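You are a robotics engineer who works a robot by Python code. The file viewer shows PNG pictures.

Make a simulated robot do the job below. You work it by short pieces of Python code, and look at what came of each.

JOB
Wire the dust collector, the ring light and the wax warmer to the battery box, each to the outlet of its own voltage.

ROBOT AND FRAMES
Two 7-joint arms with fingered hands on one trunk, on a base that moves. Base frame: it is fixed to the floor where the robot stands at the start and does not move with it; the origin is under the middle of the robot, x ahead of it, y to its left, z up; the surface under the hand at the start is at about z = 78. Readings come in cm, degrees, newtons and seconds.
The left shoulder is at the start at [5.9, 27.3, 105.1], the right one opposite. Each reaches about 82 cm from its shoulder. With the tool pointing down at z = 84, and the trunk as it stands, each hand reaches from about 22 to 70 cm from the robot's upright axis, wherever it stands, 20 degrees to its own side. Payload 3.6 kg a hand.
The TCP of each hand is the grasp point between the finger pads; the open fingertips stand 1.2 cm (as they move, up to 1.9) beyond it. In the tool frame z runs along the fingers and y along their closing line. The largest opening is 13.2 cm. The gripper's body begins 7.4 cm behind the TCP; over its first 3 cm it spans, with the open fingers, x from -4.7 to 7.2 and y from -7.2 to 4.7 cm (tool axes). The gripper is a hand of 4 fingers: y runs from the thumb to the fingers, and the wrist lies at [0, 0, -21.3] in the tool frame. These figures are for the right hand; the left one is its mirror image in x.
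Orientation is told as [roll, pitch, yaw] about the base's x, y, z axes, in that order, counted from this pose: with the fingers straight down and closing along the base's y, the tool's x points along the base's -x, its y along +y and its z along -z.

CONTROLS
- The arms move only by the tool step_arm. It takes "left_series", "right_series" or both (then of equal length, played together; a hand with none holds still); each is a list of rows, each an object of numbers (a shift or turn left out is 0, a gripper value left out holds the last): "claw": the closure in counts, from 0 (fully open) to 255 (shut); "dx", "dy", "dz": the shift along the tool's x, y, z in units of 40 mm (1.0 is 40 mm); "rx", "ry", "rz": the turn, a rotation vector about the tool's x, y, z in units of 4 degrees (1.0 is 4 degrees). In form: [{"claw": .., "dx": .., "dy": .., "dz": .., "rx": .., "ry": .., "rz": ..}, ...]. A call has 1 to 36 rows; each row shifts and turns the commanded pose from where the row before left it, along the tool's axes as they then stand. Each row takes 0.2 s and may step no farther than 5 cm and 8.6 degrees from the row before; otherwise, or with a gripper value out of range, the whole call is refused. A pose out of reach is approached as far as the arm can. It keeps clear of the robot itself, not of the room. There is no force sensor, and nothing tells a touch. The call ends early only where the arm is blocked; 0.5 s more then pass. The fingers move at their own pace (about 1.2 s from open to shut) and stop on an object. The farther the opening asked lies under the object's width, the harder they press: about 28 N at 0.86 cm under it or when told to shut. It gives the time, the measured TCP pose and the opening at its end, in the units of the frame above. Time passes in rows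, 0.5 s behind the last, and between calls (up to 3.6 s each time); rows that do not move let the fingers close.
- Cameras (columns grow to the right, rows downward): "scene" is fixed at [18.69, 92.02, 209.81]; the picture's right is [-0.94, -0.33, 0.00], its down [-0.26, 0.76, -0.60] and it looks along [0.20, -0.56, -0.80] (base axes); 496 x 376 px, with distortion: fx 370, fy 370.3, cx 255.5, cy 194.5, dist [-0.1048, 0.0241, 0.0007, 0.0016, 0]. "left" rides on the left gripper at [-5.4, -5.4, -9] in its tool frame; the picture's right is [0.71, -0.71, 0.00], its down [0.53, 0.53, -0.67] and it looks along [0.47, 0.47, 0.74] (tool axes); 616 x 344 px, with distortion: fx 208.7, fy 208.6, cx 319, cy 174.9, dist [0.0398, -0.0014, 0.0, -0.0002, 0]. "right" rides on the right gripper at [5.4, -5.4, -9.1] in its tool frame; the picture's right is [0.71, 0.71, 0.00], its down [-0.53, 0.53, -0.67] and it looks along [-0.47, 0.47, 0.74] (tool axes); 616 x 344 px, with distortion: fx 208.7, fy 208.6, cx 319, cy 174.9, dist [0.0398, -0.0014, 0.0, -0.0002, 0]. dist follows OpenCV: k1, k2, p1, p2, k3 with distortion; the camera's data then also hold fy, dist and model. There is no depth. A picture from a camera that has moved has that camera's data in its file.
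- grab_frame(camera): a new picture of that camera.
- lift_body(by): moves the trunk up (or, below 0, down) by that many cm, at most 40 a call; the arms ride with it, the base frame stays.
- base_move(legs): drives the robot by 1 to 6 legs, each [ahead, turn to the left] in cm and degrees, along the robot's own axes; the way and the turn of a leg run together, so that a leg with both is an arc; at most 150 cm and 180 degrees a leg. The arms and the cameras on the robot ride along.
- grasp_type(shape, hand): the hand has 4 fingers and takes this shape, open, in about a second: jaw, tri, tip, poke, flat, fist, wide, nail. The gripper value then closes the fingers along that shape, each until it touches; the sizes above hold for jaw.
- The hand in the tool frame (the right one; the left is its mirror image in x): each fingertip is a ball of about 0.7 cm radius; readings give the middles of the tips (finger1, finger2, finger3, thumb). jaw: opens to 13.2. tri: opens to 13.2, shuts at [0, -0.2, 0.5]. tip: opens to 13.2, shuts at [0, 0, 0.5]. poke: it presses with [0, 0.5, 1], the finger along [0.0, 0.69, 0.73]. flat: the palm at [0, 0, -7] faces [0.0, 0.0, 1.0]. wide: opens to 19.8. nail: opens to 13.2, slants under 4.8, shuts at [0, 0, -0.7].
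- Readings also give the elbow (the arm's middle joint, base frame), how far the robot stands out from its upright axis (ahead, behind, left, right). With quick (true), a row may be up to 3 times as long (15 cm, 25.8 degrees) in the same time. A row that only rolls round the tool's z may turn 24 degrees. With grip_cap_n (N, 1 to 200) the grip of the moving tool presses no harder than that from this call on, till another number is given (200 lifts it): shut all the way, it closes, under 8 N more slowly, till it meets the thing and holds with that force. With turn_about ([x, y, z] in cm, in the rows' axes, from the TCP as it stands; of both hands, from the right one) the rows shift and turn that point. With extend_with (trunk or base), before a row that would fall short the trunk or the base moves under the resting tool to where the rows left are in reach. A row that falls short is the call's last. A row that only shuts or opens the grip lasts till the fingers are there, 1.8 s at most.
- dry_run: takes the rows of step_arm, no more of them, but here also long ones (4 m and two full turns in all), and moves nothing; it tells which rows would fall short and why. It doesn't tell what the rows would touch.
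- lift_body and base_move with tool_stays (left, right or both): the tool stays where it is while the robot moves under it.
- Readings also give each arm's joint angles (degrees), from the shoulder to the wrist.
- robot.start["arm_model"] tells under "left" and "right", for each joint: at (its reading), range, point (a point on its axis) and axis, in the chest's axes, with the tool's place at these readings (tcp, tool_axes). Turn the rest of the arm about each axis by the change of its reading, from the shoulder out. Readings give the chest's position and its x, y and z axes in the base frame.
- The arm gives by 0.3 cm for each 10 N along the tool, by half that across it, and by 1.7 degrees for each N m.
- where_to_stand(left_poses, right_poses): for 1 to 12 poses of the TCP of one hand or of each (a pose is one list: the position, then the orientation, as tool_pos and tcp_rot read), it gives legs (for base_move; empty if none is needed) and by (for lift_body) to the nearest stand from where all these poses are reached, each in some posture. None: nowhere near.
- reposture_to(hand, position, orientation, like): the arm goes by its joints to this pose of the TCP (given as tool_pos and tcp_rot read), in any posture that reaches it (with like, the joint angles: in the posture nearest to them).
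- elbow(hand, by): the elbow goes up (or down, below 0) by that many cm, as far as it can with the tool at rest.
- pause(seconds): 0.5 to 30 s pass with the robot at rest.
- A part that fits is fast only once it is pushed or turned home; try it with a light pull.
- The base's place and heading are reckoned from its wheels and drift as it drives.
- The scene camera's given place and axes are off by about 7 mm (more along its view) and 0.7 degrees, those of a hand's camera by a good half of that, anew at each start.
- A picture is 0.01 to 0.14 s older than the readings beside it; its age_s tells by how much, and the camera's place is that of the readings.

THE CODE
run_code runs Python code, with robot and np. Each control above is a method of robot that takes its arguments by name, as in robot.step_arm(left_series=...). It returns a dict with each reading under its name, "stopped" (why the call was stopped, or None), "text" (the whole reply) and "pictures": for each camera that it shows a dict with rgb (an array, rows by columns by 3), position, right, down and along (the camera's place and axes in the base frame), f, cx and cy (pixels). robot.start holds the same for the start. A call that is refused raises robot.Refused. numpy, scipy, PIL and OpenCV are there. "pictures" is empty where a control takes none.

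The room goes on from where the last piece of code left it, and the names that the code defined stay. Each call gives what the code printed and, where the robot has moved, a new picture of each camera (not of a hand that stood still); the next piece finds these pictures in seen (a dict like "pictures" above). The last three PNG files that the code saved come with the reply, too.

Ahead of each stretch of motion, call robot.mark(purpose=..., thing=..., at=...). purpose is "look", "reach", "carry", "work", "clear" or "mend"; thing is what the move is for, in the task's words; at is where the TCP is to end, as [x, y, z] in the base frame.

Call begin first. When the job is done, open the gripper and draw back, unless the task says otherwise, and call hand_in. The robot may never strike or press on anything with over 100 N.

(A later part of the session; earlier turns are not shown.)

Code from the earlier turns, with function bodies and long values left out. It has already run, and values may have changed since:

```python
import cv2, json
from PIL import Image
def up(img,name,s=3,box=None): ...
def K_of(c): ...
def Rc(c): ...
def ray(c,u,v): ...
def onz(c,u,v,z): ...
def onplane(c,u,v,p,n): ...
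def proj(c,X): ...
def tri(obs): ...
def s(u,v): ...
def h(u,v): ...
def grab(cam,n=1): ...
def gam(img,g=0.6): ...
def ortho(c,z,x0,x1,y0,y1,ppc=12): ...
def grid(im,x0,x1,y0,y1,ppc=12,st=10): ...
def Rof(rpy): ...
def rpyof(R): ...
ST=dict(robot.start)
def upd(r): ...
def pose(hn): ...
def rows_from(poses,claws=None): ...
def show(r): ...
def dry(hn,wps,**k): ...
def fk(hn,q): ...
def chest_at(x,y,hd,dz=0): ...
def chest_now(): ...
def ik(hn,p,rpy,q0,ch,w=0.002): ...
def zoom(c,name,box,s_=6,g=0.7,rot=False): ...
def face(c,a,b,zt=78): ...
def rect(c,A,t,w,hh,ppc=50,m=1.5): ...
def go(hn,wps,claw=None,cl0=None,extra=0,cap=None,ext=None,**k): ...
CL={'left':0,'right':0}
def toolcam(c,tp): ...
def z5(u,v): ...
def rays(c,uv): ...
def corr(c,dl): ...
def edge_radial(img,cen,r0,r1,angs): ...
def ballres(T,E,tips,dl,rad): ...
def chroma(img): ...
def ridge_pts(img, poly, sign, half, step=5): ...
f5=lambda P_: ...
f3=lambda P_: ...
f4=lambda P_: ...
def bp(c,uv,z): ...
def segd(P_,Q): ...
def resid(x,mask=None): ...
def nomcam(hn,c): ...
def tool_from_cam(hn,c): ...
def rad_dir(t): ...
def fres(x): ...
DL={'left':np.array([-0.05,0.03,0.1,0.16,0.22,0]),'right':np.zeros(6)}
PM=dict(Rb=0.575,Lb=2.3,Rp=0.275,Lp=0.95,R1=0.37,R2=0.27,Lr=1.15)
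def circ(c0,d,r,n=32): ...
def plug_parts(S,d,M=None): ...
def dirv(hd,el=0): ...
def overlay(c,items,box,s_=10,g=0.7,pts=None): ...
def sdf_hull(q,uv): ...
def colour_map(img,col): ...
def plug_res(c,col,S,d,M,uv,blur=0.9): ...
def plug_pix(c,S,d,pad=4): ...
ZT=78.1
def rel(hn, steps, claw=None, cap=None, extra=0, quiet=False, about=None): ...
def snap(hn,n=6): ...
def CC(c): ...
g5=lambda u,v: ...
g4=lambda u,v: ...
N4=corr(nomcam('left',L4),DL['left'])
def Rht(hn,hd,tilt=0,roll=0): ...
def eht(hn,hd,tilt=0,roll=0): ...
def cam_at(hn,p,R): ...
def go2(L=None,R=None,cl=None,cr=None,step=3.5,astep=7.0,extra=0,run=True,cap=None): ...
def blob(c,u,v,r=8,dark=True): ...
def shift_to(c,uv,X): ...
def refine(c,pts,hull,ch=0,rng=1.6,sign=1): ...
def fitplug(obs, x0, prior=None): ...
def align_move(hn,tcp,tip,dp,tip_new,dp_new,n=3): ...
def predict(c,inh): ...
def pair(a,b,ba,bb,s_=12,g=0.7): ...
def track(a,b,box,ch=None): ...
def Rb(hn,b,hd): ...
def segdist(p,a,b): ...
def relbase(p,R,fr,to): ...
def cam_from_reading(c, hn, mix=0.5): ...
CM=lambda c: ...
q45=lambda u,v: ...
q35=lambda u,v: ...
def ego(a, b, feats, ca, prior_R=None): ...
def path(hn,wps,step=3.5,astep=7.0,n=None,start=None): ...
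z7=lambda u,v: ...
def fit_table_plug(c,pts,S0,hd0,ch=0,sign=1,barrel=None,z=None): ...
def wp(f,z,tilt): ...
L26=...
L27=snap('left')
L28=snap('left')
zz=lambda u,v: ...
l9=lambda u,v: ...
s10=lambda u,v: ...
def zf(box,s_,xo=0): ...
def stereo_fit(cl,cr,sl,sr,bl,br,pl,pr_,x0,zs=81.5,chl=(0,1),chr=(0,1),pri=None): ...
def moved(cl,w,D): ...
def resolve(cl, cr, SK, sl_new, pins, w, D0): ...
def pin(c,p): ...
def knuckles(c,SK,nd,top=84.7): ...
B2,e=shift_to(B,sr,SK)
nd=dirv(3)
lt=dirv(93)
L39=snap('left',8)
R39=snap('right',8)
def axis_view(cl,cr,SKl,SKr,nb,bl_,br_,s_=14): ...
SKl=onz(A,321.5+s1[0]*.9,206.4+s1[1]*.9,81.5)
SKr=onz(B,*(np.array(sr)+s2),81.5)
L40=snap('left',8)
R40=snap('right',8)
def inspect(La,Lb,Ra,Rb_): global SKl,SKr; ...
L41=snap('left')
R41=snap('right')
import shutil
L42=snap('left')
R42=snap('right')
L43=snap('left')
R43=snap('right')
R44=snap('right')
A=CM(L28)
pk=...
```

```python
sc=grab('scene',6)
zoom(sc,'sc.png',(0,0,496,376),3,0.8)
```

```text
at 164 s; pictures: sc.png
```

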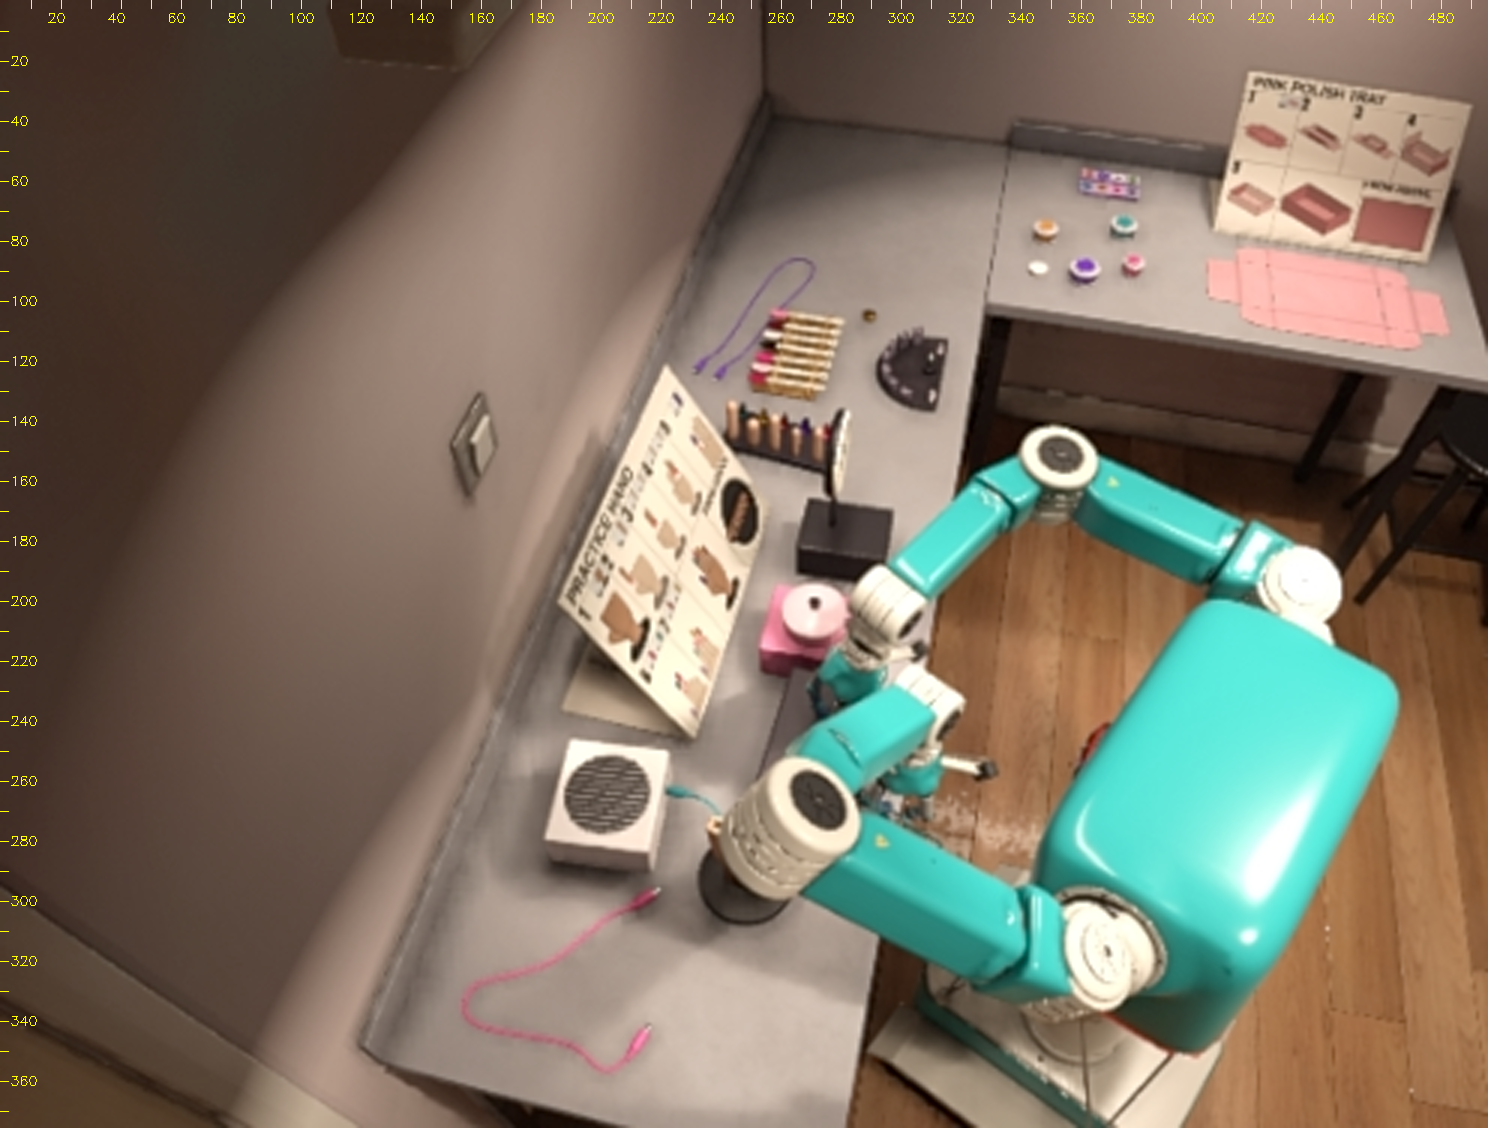

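```python
print(DL,CL)
im=grid(ortho(sc,78.1+.7+0.3,15,90,-90,85,8),15,90,-90,85,8); Image.fromarray(im).save('o.png')
```

```text
{'left': array([-0.05,  0.03,  0.1 ,  0.16,  0.22,  0.  ]), 'right': array([ 0.32,  0.15,  0.21, -0.14, -0.17,  0.46])} {'left': 200, 'right': 240}
at 164 s; pictures: o.png
```

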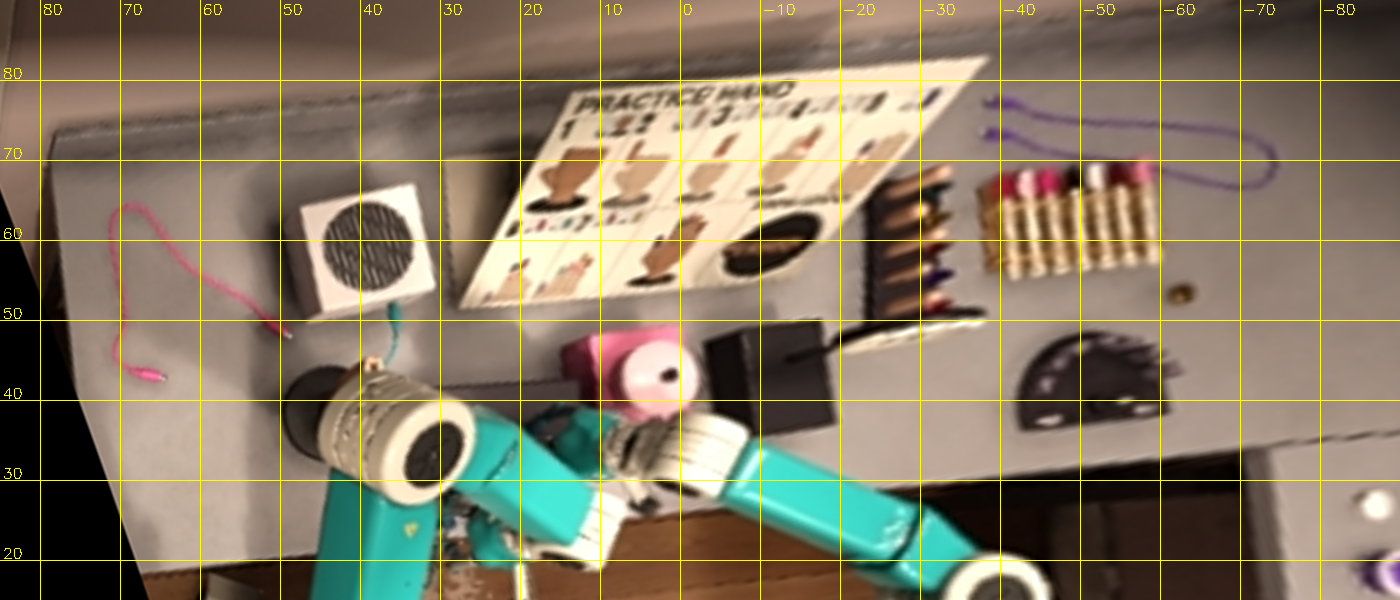

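```python
np.set_printoptions(precision=2,suppress=True,linewidth=160)
ch=chest_now();q=np.array(ST['left_joint angles'])
WL=[((25.3,31,92),eht('left',0)),((29,48,99),eht('left',-40)),((43,66,92),eht('left',-88)),((46.17,68.34,84),eht('left',-96))]
WR=[((36,21,89.5),eht('right',42,17)),((25.9,6.9,91.5),eht('right',48,45))]
def chk(hn,ps,q,ch,ev=2):
    for i,(p,R) in enumerate(ps):
        q,e,el=ik(hn,p,rpyof(R),q,ch)
        if i%ev==0 or i==len(ps)-1: print(i,np.round(p,1),np.round(q),e,np.round(el))
    return q
q1=chk('left',path('left',WL),q,ch)
chk('right',path('right',WR),np.array(ST['right_joint angles']),ch)
go2(L=WL,R=WR,cl=177,cr=235,run=False)
print('carry')
st=(np.array([46.17,68.34,79.3]),Rht('left',-96))
WC=[((45,68,88),eht('left',-92)),((36,63,106),rpyof(Rb('left',(-.25,0,1),-70))),((28,57,119),rpyof(Rb('left',(-.5,0,1),-45)))]
q2=chk('left',path('left',WC,start=st),q1,ch)
st=(np.array(WC[-1][0],float),Rof(WC[-1][1]))
WD=[((28,42,105),rpyof(Rb('left',(-.25,0,1),-25))),((25,26,88),eht('left',0)),((23.6,21.5,82.3),eht('left',3))]
q3=chk('left',path('left',WD,start=st),q2,ch)
```

```text
0 [25.6 29.5 85.4] [ 123.   53. -107.  132.  106.  -59.   72.] 0.0 [ 32.  54. 121.]
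2 [25.3 30.4 90.4] [ 129.   58. -103.  133.  115.  -64.   64.] 0.0 [ 30.  56. 123.]
4 [25.8 34.6 95.2] [ 134.   70. -102.  135.  123.  -71.   45.] 0.0 [ 28.  62. 124.]
6 [26.9 40.4 97.6] [ 137.   84. -104.  137.  125.  -79.   23.] 0.0 [ 25.  69. 123.]
8 [28.4 46.1 98.9] [ 139.   96. -105.  136.  124.  -88.    0.] 0.0 [ 21.  74. 120.]
10 [30.6 51.4 98.7] [ 138.  106. -107.  133.  120.  -94.  -23.] 0.0 [ 19.  77. 116.]
12 [34.1 56.5 97.6] [ 135.  112. -110.  127.  114.  -97.  -49.] 0.0 [ 17.  79. 114.]
14 [38.1 61.2 95.6] [ 131.  114. -113.  118.  108.  -96.  -74.] 0.0 [ 16.  80. 113.]
16 [42.3 65.4 92.7] [ 126.  112. -117.  107.  105.  -90.  -97.] 0.0 [ 17.  79. 113.]
18 [45.2 67.7 87.4] [ 119.  108. -123.  100.  105.  -78. -111.] 0.0 [ 19.  78. 114.]
20 [46.2 68.3 84. ] [ 115.  105. -126.   98.  106.  -71. -115.] 0.0 [ 20.  78. 114.]
0 [36.4 21.9 86.4] [101.  19. -75.  84.  90. -74. -20.] 0.0 [ 18.  -7. 108.]
2 [35.3 19.7 90.1] [102.  26. -72.  93.  90. -74. -17.] 0.0 [ 17. -11. 109.]
4 [31.7 14.7 91.2] [ 95.  42. -69. 113.  84. -66. -13.] 0.0 [ 13. -19. 108.]
6 [28.   9.7 91.5] [ 85.  58. -64. 129.  79. -56. -17.] 0.0 [  6. -26. 106.]
8 [25.9  6.9 91.5] [ 79.  67. -61. 134.  80. -49. -23.] 0.0 [  1. -29. 105.]
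20 DRY: every row is in reach
left fingertips at the last pose, as now bent (base frame): [[44.7, 70.0, 83.4], [44.4, 67.1, 83.4], [47.3, 66.8, 83.5], [47.6, 69.7, 83.5]]
right fingertips at the last pose, as now bent (base frame): [[25.2, 7.3, 89.9], [26.0, 8.1, 90.9], [27.1, 7.0, 91.0], [26.3, 6.3, 90.0]]
carry
0 [46.2 68.3 79.3] [ 109.  101. -129.   97.  107.  -62. -115.] 0.0 [ 22.  77. 113.]
2 [45.6 68.2 84.5] [ 115.  106. -125.   99.  106.  -73. -113.] 0.0 [ 20.  78. 114.]
4 [44.1 67.6 91.1] [ 122.  111. -118.  102.  105.  -86. -106.] 0.0 [ 17.  79. 113.]
6 [41.3 66.2 97.1] [ 129.  117. -110.  110.  104.  -96.  -93.] 0.0 [ 15.  80. 112.]
8 [ 38.   64.2 102.6] [ 135.  120. -102.  117.  105. -104.  -78.] 0.0 [ 13.  81. 112.]
10 [ 34.8  62.2 108.2] [ 142.  119.  -94.  121.  110. -112.  -61.] 0.0 [ 14.  81. 112.]
12 [ 31.5  59.8 113.6] [ 101.  116.  -42.  119.  120. -114.  -45.] 0.01 [ 13.  80. 115.]
14 [ 28.6  57.5 118.2] [  58.  126.    6.  115.  128. -109.  -36.] 0.0 [  9.  78. 120.]
15 [ 28.  57. 119.] [  55.  128.    8.  114.  129. -108.  -35.] 0.0 [  8.  78. 121.]
0 [ 28.  57. 119.] [  55.  128.    8.  114.  129. -108.  -35.] 0.0 [  8.  78. 121.]
2 [ 28.   53.2 115.6] [  46.  131.   13.  119.  133. -100.  -25.] 0.0 [  8.  76. 123.]
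4 [ 28.   48.4 111.1] [ 33. 137.  19. 125. 138. -88. -15.] 0.0 [  8.  73. 126.]
6 [ 28.   43.6 106.6] [ 19. 145.  25. 128. 141. -75.  -5.] 0.0 [  9.  69. 129.]
8 [ 27.8  39.  101.9] [ -4. 146.  45. 128. 137. -71.  13.] 0.0 [ 15.  66. 129.]
10 [27.1 34.4 97.3] [-52. 146.  90. 125. 119. -83.  41.] 0.34 [ 26.  63. 121.]
12 [26.  30.  92.5] [-60. 146.  90. 128. 115. -74.  50.] 4.26 [ 28.  64. 119.]
14 [24.9 25.7 87.6] [-65. 146.  87. 132. 109. -66.  56.] 8.42 [ 28.  64. 117.]
16 [23.8 22.2 83.2] [-65. 146.  81. 134. 104. -57.  61.] 12.39 [ 29.  64. 117.]
17 [23.6 21.5 82.3] [-65. 146.  80. 135. 103. -56.  61.] 13.22 [ 29.  64. 117.]
at 164 s; pictures: scene
```

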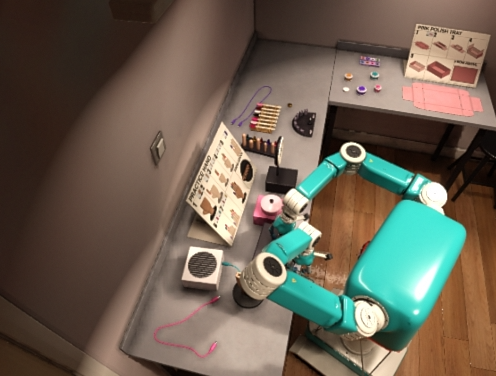

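```python
robot.mark(purpose='reach',thing='pink cable plug',at=[46.17,68.34,84])
r=go2(L=WL,R=WR,cl=177,cr=235)
L1=snap('left');R1_=snap('right')
zoom(L1,'l.png',(250,120,390,290),6)
```

```text
stopped None t 169.4
left [46.04, 68.51, 84.01] [-0.1, 0.1, 129.1] w 3.84 q [103.5, 106.1, -112.4, 98.7, 105.5, -73.1, -114.7] el [19.67, 78.22, 112.91]
right [25.91, 6.87, 90.79] [35.3, -29.9, -7.0] w 0.87 q [79.0, 68.0, -62.4, 134.8, 79.1, -48.2, -21.9] el [0.49, -28.93, 105.61]
at 169 s; pictures: scene, right, left, l.png
```

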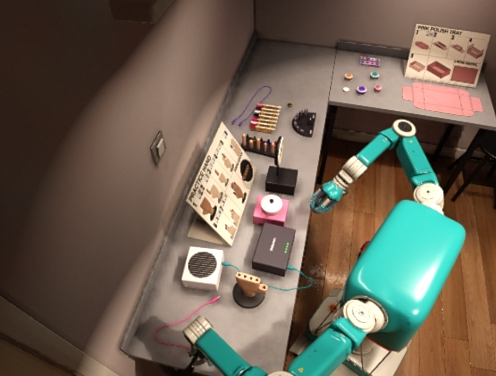

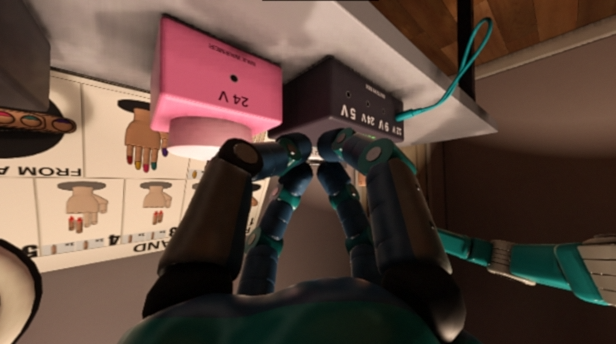

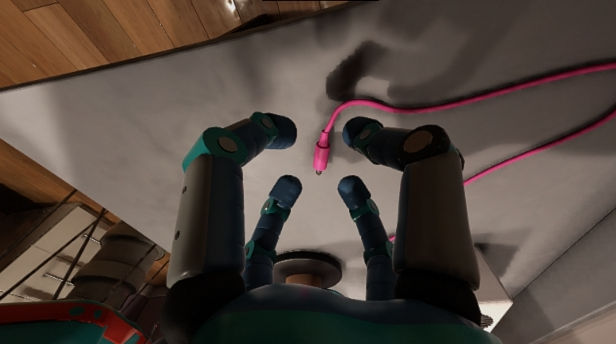

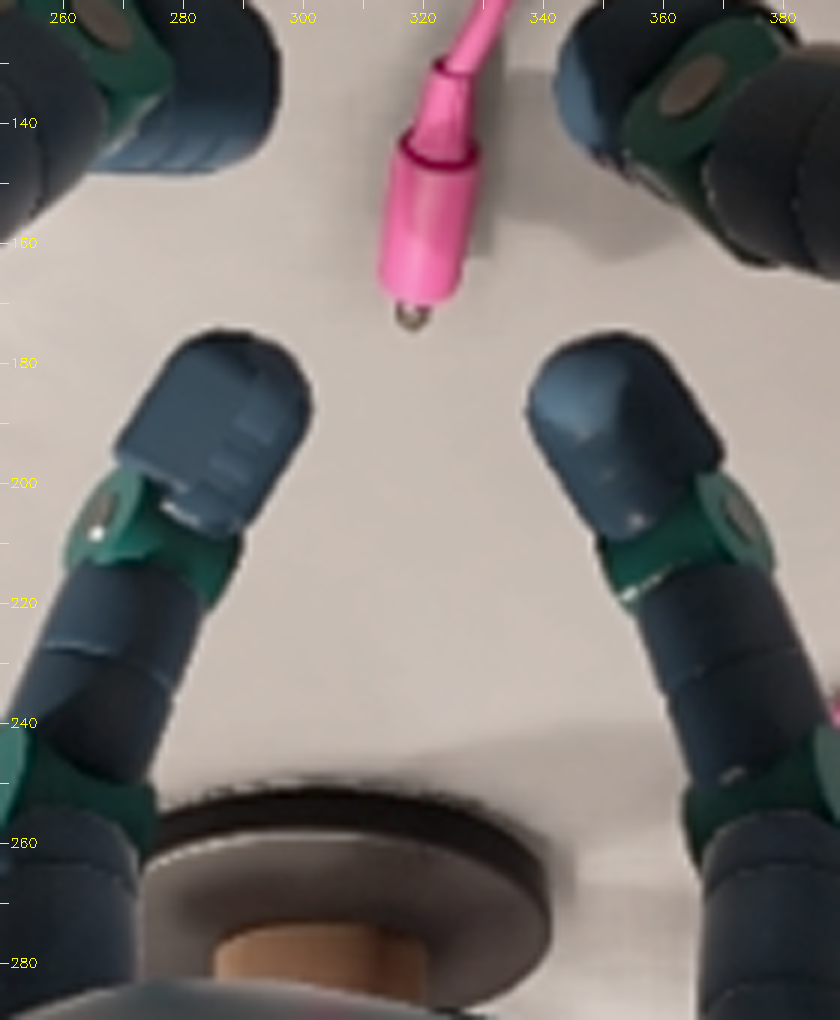

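```python
cL=CM(L1)
Z=zf((250,120,390,290),6)
pts=Z([(395,160),(388,205),(380,255),(477,170),(470,220),(461,275),(400,298),(440,301)])
x=fit_table_plug(cL,pts,[46,66.7],-100,ch=1,sign=1,barrel=Z([(412,331),(397,316),(429,316)]))
Image.fromarray(overlay(cL,[(x[:3],dirv(x[3]))],(295,120,345,185),12)).save('l.png')
print(cL['tcp'][0],pose('left')[0])
```

```text
[  46.11   66.39   78.68 -101.44   -0.  ] [0.07 0.06 0.01 1.86 0.05] [-5.   0.9  0.7 -2.9  2.9  1.6  3.9 -0.5 -1.8 -0.5 -0.7]
[46.06 68.4  84.01] [46.04 68.51 84.01]
at 169 s; pictures: l.png
```

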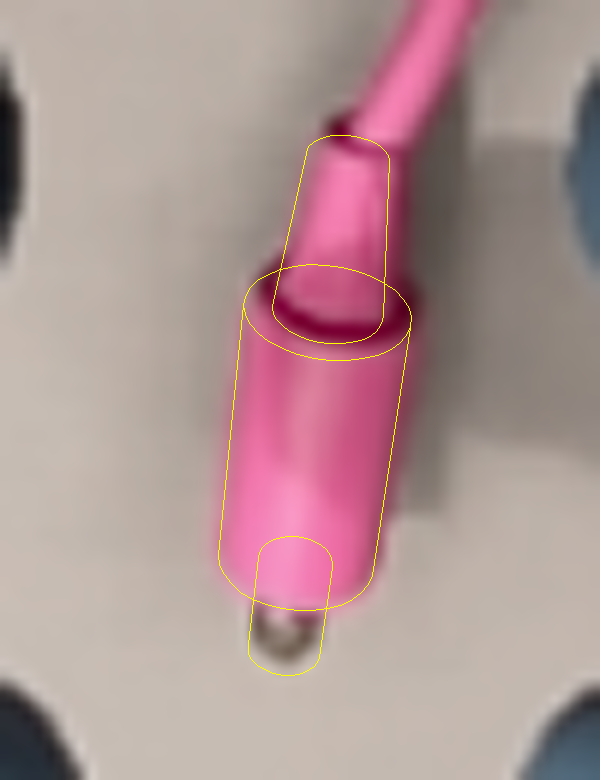

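```python
print(PM)
Z2=zf((295,120,345,185),12)
pts=Z2([(250,310),(236,400),(222,520),(426,330),(410,430),(390,540),(260,603),(340,612),(290,250)])
x0=np.r_[46.15,66.5,ZT+.575,-102,0];pri=(x0.copy(),np.array([1,1,0.01,20,0.05]))
rel_=Z2([(318,160),(300,220),(412,170),(410,240),(335,116)])
x,sd,fu=fitplug([(cL,0,pts[:-1],.4),(cL,1,rel_,.6),(cL,2,Z2([(285,666),(250,630),(322,630)]),.8)],x0,pri);print(x,sd,np.round(fu,1))
Image.fromarray(overlay(cL,[(x[:3],dirv(x[3]))],(295,120,345,185),12)).save('l.png')
```

```text
{'Rb': 0.575, 'Lb': 2.2, 'Rp': 0.275, 'Lp': 0.9, 'R1': 0.38, 'R2': 0.27, 'Lr': 1.2}
[  46.19   66.38   78.68 -102.91    0.  ] [0.02 0.05 0.01 0.82 0.05] [ 1.   1.4  0.9  0.8  1.4  1.6  0.7  1.2  0.5  0.8  0.9  1.3  3.  -0.8  0.1 -0.2  0.  -0.1  0.1 -0.   0. ]
at 169 s; pictures: l.png
```

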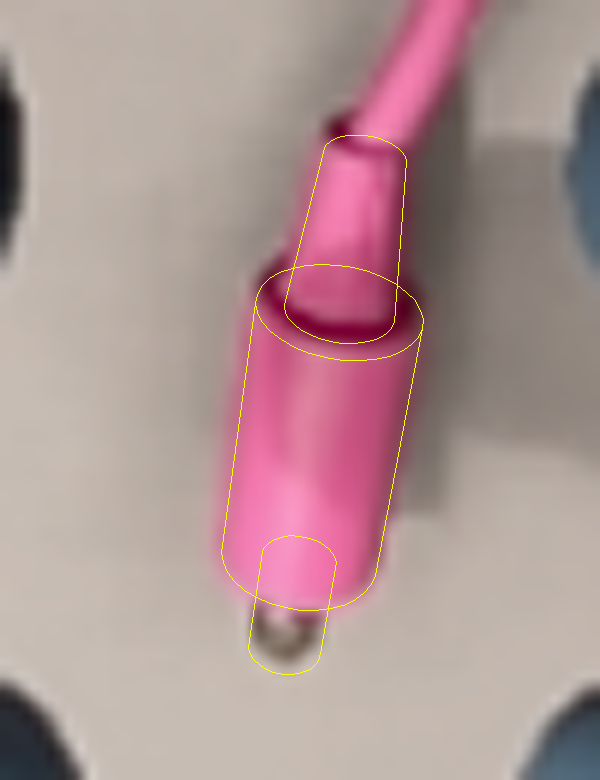

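```python
S_=np.array([46.19,66.45,79.3]);tg=S_-1.65*dirv(-105)
robot.mark(purpose='reach',thing='pink cable plug',at=[float(v) for v in tg])
p,R=pose('left');p=(p+cL['tcp'][0])/2;D=tg-p;print(D)
r=rel('left',[((D[0]*.6,D[1]*.6,D[2]*.35),(0,0,-5)),((D[0]*.4,D[1]*.4,D[2]*.35),(0,0,-4)),((0,0,D[2]*.22),),((0,0,D[2]*.08),)])
L2=snap('left',3);print(CM(L2)['tcp'][0])
zoom(L2,'l.png',(250,100,390,250),6)
```

```text
[ 0.57 -0.41 -4.71]
stopped None t 170.5 left [46.41, 68.01, 79.4] [-0.1, 0.0, 120.0] w 3.88 [[-2.7, -0.04, 0.59], [0.0, 2.68, 0.58], [2.7, 0.02, 0.63], [0.04, -2.68, 0.47]]
[46.42 67.97 79.5 ]
at 171 s; pictures: scene, left, l.png
```

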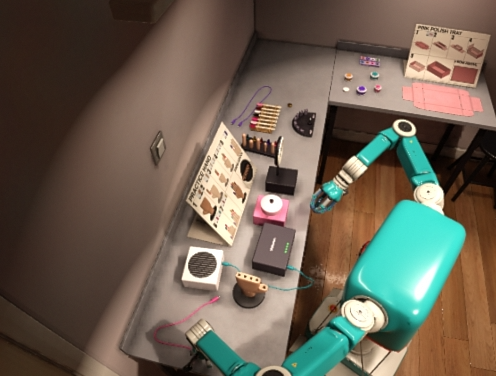

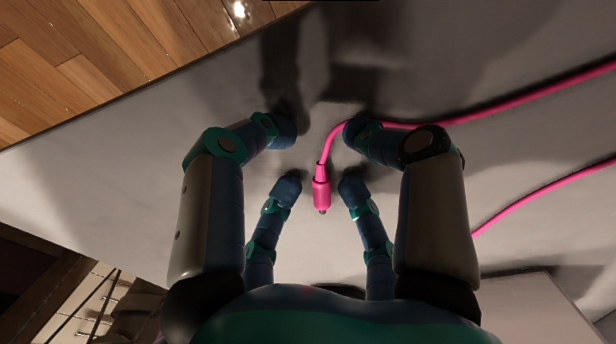

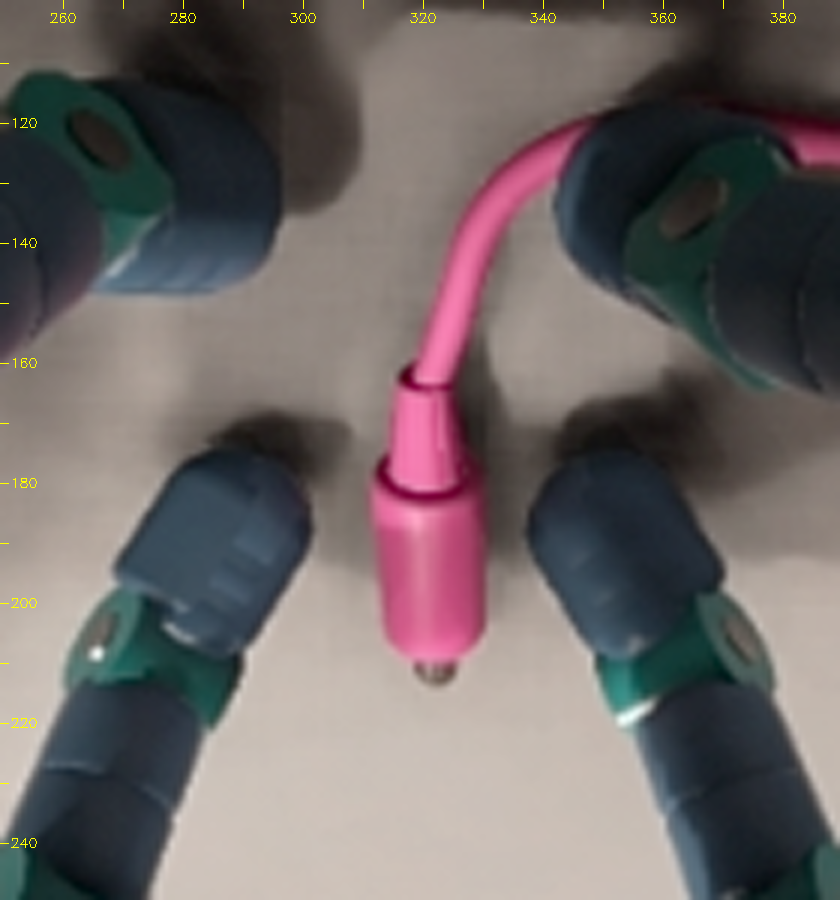

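```python
z3=((0,0,0),)
r=rel('left',[((0.1,0,-0.12),),z3,z3,z3,z3,z3],claw=[180,195,208,220,235,255],cap=15,extra=1)
robot.mark(purpose='carry',thing='pink cable plug',at=[45.5,67.5,85])
r=rel('left',[((0,0,1.0),),((-.3,-.1,2),),((-.7,-.3,2.5),)])
L3=snap('left',4)
zoom(L3,'l.png',(250,100,390,250),6)
```

```text
stopped None t 173.5 left [46.65, 67.85, 79.66] [-0.1, 0.1, 120.0] w 0.0 [[-0.62, -0.05, 0.96], [0.01, 0.61, 0.86], [0.7, -0.01, 0.84], [-0.02, -0.77, 0.54]]
stopped None t 174.6 left [45.72, 67.69, 84.69] [0.0, 0.0, 120.1] w 0.0 [[-0.57, 0.04, 0.99], [0.1, 0.54, 0.87], [0.63, -0.02, 0.89], [0.05, -0.77, 0.85]]
at 175 s; pictures: scene, left, l.png
```

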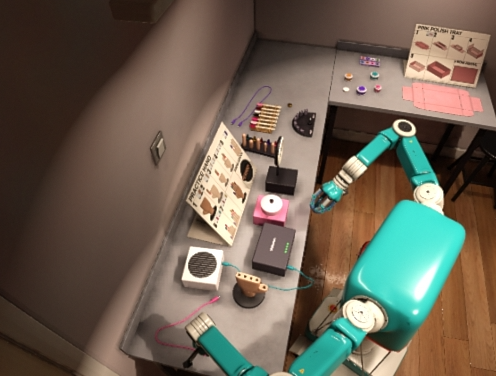

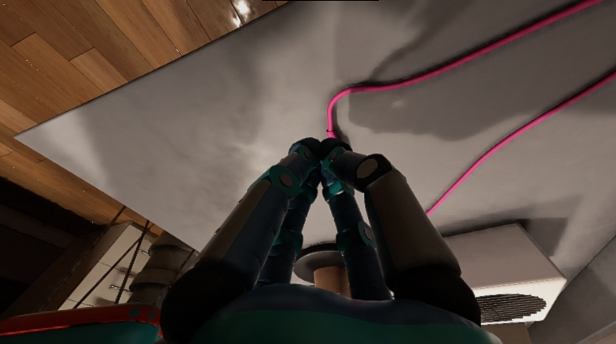

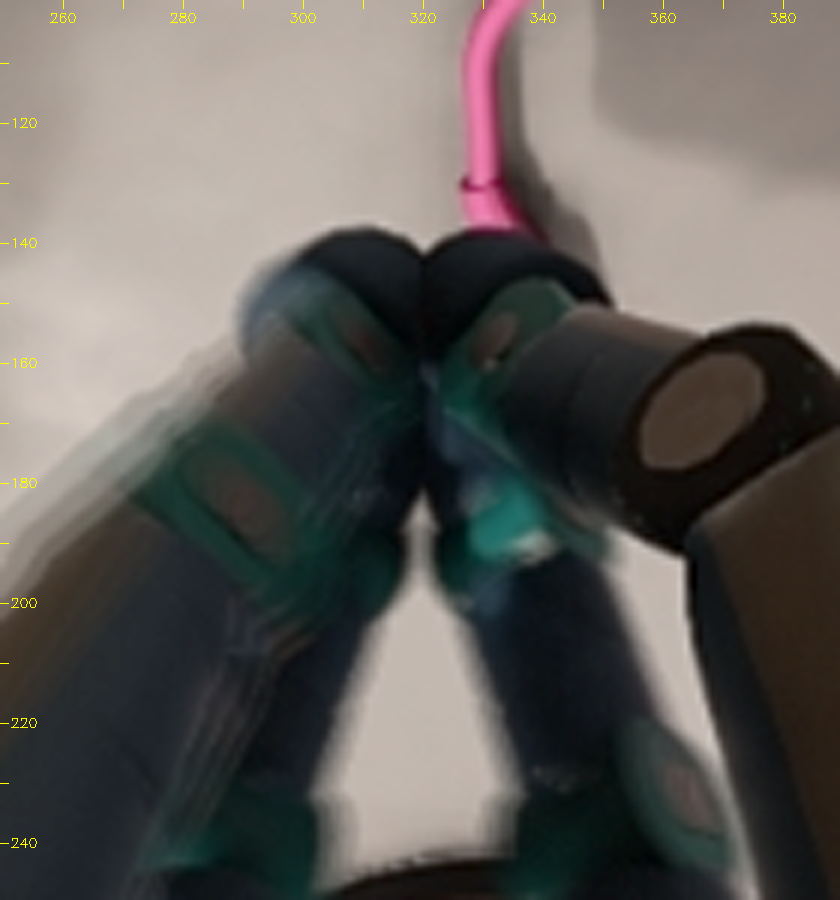

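```python
robot.mark(purpose='mend',thing='pink cable plug',at=[46.3,67.7,84])
r=rel('left',[((0.3,0,-.4),),((0.3,0,-.3),)],claw=[200,177],extra=1)
L4=snap('left',6)
zoom(L4,'l.png',(270,100,390,210),8)
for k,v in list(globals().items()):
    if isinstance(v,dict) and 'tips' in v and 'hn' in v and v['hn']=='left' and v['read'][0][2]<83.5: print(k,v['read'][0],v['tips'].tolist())
```

```text
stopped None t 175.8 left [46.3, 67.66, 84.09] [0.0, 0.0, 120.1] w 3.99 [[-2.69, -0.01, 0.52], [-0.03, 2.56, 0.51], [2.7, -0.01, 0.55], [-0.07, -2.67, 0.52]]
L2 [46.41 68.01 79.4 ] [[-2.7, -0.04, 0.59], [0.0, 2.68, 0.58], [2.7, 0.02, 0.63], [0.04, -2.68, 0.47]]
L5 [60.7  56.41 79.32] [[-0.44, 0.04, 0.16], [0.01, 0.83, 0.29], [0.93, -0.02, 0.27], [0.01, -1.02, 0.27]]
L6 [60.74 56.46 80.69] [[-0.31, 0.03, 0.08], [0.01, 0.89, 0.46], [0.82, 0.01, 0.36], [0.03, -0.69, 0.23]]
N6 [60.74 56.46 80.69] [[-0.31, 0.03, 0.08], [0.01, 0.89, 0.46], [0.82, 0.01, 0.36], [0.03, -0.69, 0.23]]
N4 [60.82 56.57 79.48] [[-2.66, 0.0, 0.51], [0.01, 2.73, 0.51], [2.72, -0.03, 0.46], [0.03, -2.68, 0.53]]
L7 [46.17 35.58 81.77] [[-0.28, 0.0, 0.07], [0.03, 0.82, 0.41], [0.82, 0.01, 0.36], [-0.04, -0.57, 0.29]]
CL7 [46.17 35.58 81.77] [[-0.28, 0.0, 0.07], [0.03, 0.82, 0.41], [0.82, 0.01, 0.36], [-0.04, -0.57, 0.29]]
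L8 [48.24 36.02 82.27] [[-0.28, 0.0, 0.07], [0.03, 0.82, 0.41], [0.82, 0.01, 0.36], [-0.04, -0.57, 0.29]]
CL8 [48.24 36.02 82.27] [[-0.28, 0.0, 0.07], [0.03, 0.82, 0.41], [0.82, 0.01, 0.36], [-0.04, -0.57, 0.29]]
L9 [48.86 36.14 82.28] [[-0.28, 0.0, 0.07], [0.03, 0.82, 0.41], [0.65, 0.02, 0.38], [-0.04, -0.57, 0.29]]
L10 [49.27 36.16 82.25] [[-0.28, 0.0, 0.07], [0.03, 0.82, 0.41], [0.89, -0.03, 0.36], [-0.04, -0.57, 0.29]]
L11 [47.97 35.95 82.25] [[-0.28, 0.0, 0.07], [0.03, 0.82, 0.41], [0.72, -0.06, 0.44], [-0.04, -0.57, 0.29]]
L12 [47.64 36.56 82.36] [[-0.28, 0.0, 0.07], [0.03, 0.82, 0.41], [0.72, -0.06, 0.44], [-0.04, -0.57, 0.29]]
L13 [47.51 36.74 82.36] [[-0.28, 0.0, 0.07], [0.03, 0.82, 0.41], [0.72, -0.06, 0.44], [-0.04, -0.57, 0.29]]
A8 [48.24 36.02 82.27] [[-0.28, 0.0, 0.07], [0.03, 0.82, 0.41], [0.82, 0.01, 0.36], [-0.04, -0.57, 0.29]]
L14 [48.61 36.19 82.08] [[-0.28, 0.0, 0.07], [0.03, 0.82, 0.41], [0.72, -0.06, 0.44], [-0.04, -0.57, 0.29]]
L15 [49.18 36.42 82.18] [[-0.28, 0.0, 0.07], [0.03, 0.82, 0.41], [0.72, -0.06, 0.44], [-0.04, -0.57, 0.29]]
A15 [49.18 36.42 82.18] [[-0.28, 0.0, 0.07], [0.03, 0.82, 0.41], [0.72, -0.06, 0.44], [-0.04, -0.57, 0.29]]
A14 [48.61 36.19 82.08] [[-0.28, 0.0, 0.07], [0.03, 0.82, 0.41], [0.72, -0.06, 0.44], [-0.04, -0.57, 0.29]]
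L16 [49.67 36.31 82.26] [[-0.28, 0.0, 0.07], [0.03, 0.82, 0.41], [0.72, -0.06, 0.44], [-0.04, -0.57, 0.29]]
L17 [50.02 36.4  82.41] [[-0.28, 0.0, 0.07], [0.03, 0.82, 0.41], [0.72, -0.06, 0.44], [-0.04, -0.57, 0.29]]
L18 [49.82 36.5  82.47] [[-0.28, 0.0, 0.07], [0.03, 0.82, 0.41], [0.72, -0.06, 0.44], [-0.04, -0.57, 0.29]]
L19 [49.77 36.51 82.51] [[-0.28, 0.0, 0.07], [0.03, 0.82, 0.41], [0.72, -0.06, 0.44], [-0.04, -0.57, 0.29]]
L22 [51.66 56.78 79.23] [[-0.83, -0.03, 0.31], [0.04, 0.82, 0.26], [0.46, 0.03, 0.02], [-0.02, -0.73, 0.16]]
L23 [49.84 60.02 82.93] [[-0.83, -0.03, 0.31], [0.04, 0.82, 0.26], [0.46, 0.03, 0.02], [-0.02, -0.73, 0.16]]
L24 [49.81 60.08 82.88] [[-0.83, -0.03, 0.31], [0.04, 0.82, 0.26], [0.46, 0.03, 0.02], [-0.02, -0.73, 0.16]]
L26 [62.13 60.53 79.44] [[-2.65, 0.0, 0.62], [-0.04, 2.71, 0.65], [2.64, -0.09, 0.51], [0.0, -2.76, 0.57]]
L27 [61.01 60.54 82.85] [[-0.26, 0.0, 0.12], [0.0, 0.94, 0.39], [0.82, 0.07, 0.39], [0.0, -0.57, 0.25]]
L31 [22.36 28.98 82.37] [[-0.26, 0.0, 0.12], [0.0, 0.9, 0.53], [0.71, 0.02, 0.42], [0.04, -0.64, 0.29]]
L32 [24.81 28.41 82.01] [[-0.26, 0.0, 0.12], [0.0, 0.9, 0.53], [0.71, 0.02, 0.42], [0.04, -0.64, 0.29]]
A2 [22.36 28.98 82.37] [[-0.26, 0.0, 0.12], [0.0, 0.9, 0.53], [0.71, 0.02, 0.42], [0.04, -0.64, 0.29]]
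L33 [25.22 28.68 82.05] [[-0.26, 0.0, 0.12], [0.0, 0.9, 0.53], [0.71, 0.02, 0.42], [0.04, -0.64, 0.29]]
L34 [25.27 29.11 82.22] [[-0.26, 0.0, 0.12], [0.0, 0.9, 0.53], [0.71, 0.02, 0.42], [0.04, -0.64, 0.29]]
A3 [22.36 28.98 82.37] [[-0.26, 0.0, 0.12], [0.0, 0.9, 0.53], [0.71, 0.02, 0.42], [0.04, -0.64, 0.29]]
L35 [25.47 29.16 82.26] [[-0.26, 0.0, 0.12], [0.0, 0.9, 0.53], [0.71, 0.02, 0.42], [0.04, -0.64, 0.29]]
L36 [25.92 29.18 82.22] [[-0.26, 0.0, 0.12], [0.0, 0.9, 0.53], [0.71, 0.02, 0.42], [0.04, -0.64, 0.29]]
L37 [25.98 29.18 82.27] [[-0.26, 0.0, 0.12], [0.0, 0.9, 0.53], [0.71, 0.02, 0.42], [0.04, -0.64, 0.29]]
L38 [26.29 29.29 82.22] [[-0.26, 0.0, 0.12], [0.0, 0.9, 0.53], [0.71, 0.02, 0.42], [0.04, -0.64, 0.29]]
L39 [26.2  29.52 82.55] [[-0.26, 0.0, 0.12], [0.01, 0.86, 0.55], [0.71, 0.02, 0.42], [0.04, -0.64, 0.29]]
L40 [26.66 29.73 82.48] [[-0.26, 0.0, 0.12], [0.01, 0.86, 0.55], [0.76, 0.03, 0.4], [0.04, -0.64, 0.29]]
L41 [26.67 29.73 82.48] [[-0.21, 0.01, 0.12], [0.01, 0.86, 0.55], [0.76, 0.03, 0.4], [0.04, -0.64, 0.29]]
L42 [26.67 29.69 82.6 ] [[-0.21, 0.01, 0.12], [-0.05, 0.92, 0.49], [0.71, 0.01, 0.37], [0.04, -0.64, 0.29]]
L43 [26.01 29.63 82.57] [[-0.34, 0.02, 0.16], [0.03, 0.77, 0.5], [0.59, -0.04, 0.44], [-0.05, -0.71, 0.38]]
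at 176 s; pictures: scene, left, l.png
```

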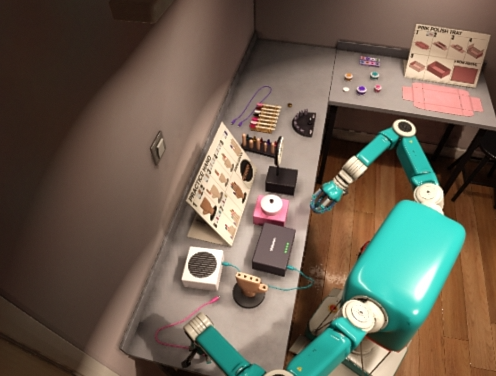

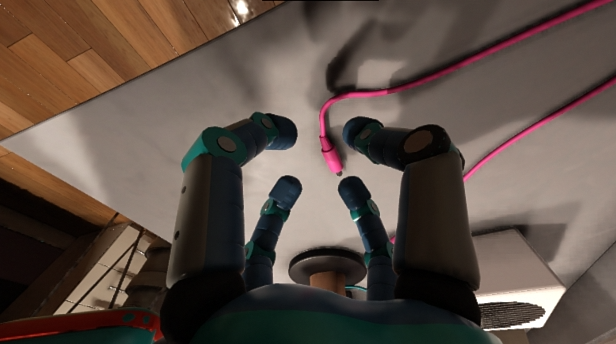

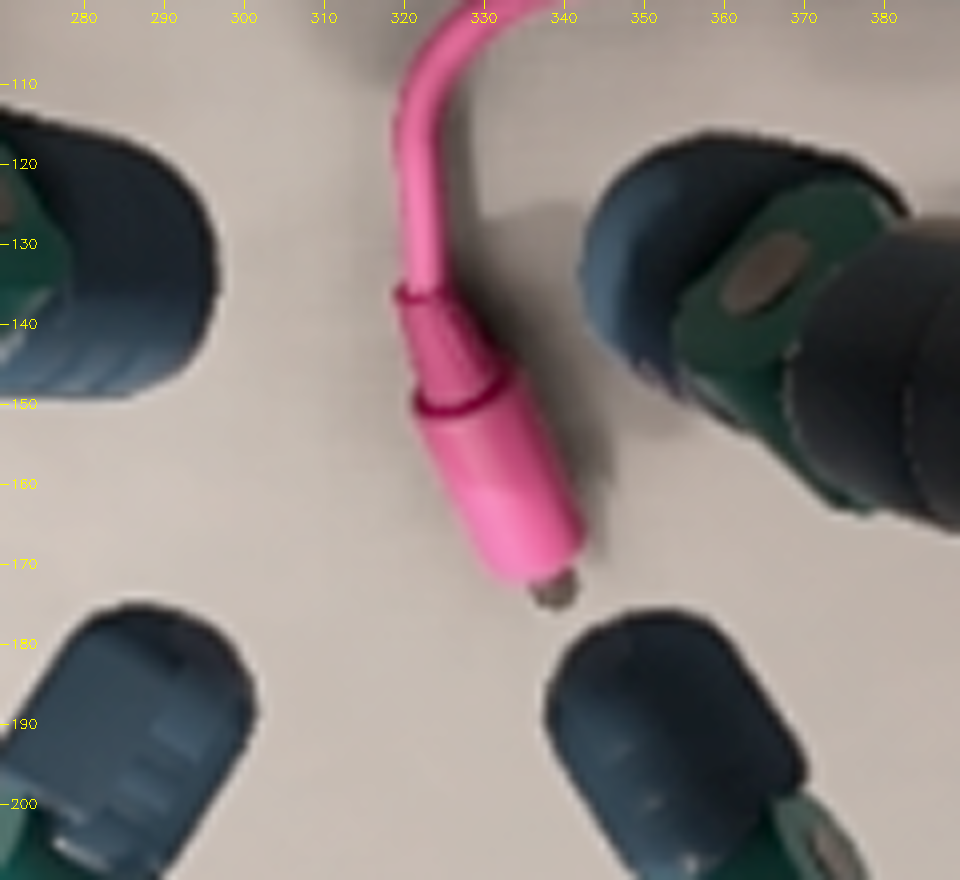

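```python
bx=(280,110,360,230)
Image.fromarray(np.hstack([overlay(c,[],bx,5,.6) for c in (N4,L26,L2,L27)])).save('cmp.png')
for k in ['L5','L6','L22','L26','L27']: print(k,rpyof(globals()[k]['read'][1]))
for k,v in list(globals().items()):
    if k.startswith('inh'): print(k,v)
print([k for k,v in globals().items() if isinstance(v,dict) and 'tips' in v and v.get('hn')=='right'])
```

```text
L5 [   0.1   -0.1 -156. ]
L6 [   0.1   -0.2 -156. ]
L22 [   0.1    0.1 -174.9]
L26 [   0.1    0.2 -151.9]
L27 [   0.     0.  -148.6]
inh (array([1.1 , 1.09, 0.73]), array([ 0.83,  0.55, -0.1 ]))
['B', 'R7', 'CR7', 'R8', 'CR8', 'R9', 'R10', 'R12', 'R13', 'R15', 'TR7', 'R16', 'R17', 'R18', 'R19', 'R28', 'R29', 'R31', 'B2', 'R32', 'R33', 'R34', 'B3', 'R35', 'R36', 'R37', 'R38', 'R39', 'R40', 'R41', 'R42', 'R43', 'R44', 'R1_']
at 176 s; pictures: cmp.png
```

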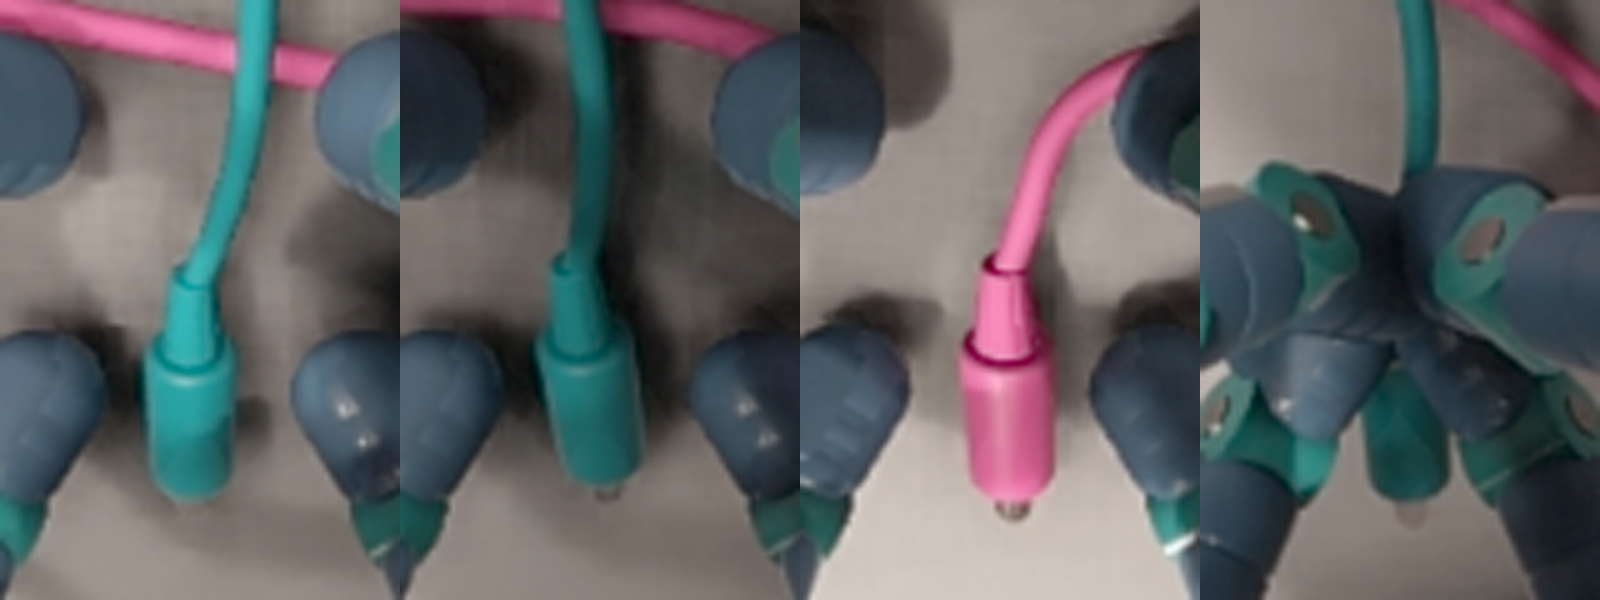

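```python
names=[k for k,v in globals().items() if isinstance(v,dict) and 'tips' in v and v.get('hn')=='left' and abs(v['tips'][1][1])>2]
for k in names: print(k,globals()[k]['read'][0],globals()[k]['tips'].tolist())
bx=(150,80,490,344)
ims=[overlay(globals()[k],[],bx,1.5,.5) if False else cv2.resize(gam(globals()[k]['rgb'],.5)[bx[1]:bx[3],bx[0]:bx[2]],None,fx=1.5,fy=1.5) for k in names]
for im,k in zip(ims,names): cv2.putText(im,k,(5,20),0,.7,(255,255,0),2)
while len(ims)%3: ims.append(ims[0]*0)
Image.fromarray(np.vstack([np.hstack(ims[i:i+3]) for i in range(0,len(ims),3)])).save('cmp.png')
```

```text
L1 [46.04 68.51 84.01] [[-2.7, -0.04, 0.59], [0.0, 2.68, 0.58], [2.7, 0.02, 0.63], [0.04, -2.68, 0.47]]
L2 [46.41 68.01 79.4 ] [[-2.7, -0.04, 0.59], [0.0, 2.68, 0.58], [2.7, 0.02, 0.63], [0.04, -2.68, 0.47]]
L4 [46.3  67.66 84.09] [[-2.69, -0.01, 0.52], [-0.03, 2.56, 0.51], [2.7, -0.01, 0.55], [-0.07, -2.67, 0.52]]
N4 [60.82 56.57 79.48] [[-2.66, 0.0, 0.51], [0.01, 2.73, 0.51], [2.72, -0.03, 0.46], [0.03, -2.68, 0.53]]
L21 [51.71 56.7  84.3 ] [[-2.65, 0.02, 0.58], [0.02, 2.53, 0.6], [2.71, 0.0, 0.5], [-0.01, -2.69, 0.61]]
L25 [61.07 60.87 86.43] [[-2.65, 0.0, 0.62], [-0.04, 2.71, 0.65], [2.64, -0.09, 0.51], [0.0, -2.76, 0.57]]
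L26 [62.13 60.53 79.44] [[-2.65, 0.0, 0.62], [-0.04, 2.71, 0.65], [2.64, -0.09, 0.51], [0.0, -2.76, 0.57]]
cL [46.04 68.51 84.01] [[-2.7, -0.04, 0.59], [0.0, 2.68, 0.58], [2.7, 0.02, 0.63], [0.04, -2.68, 0.47]]
at 176 s; pictures: cmp.png
```

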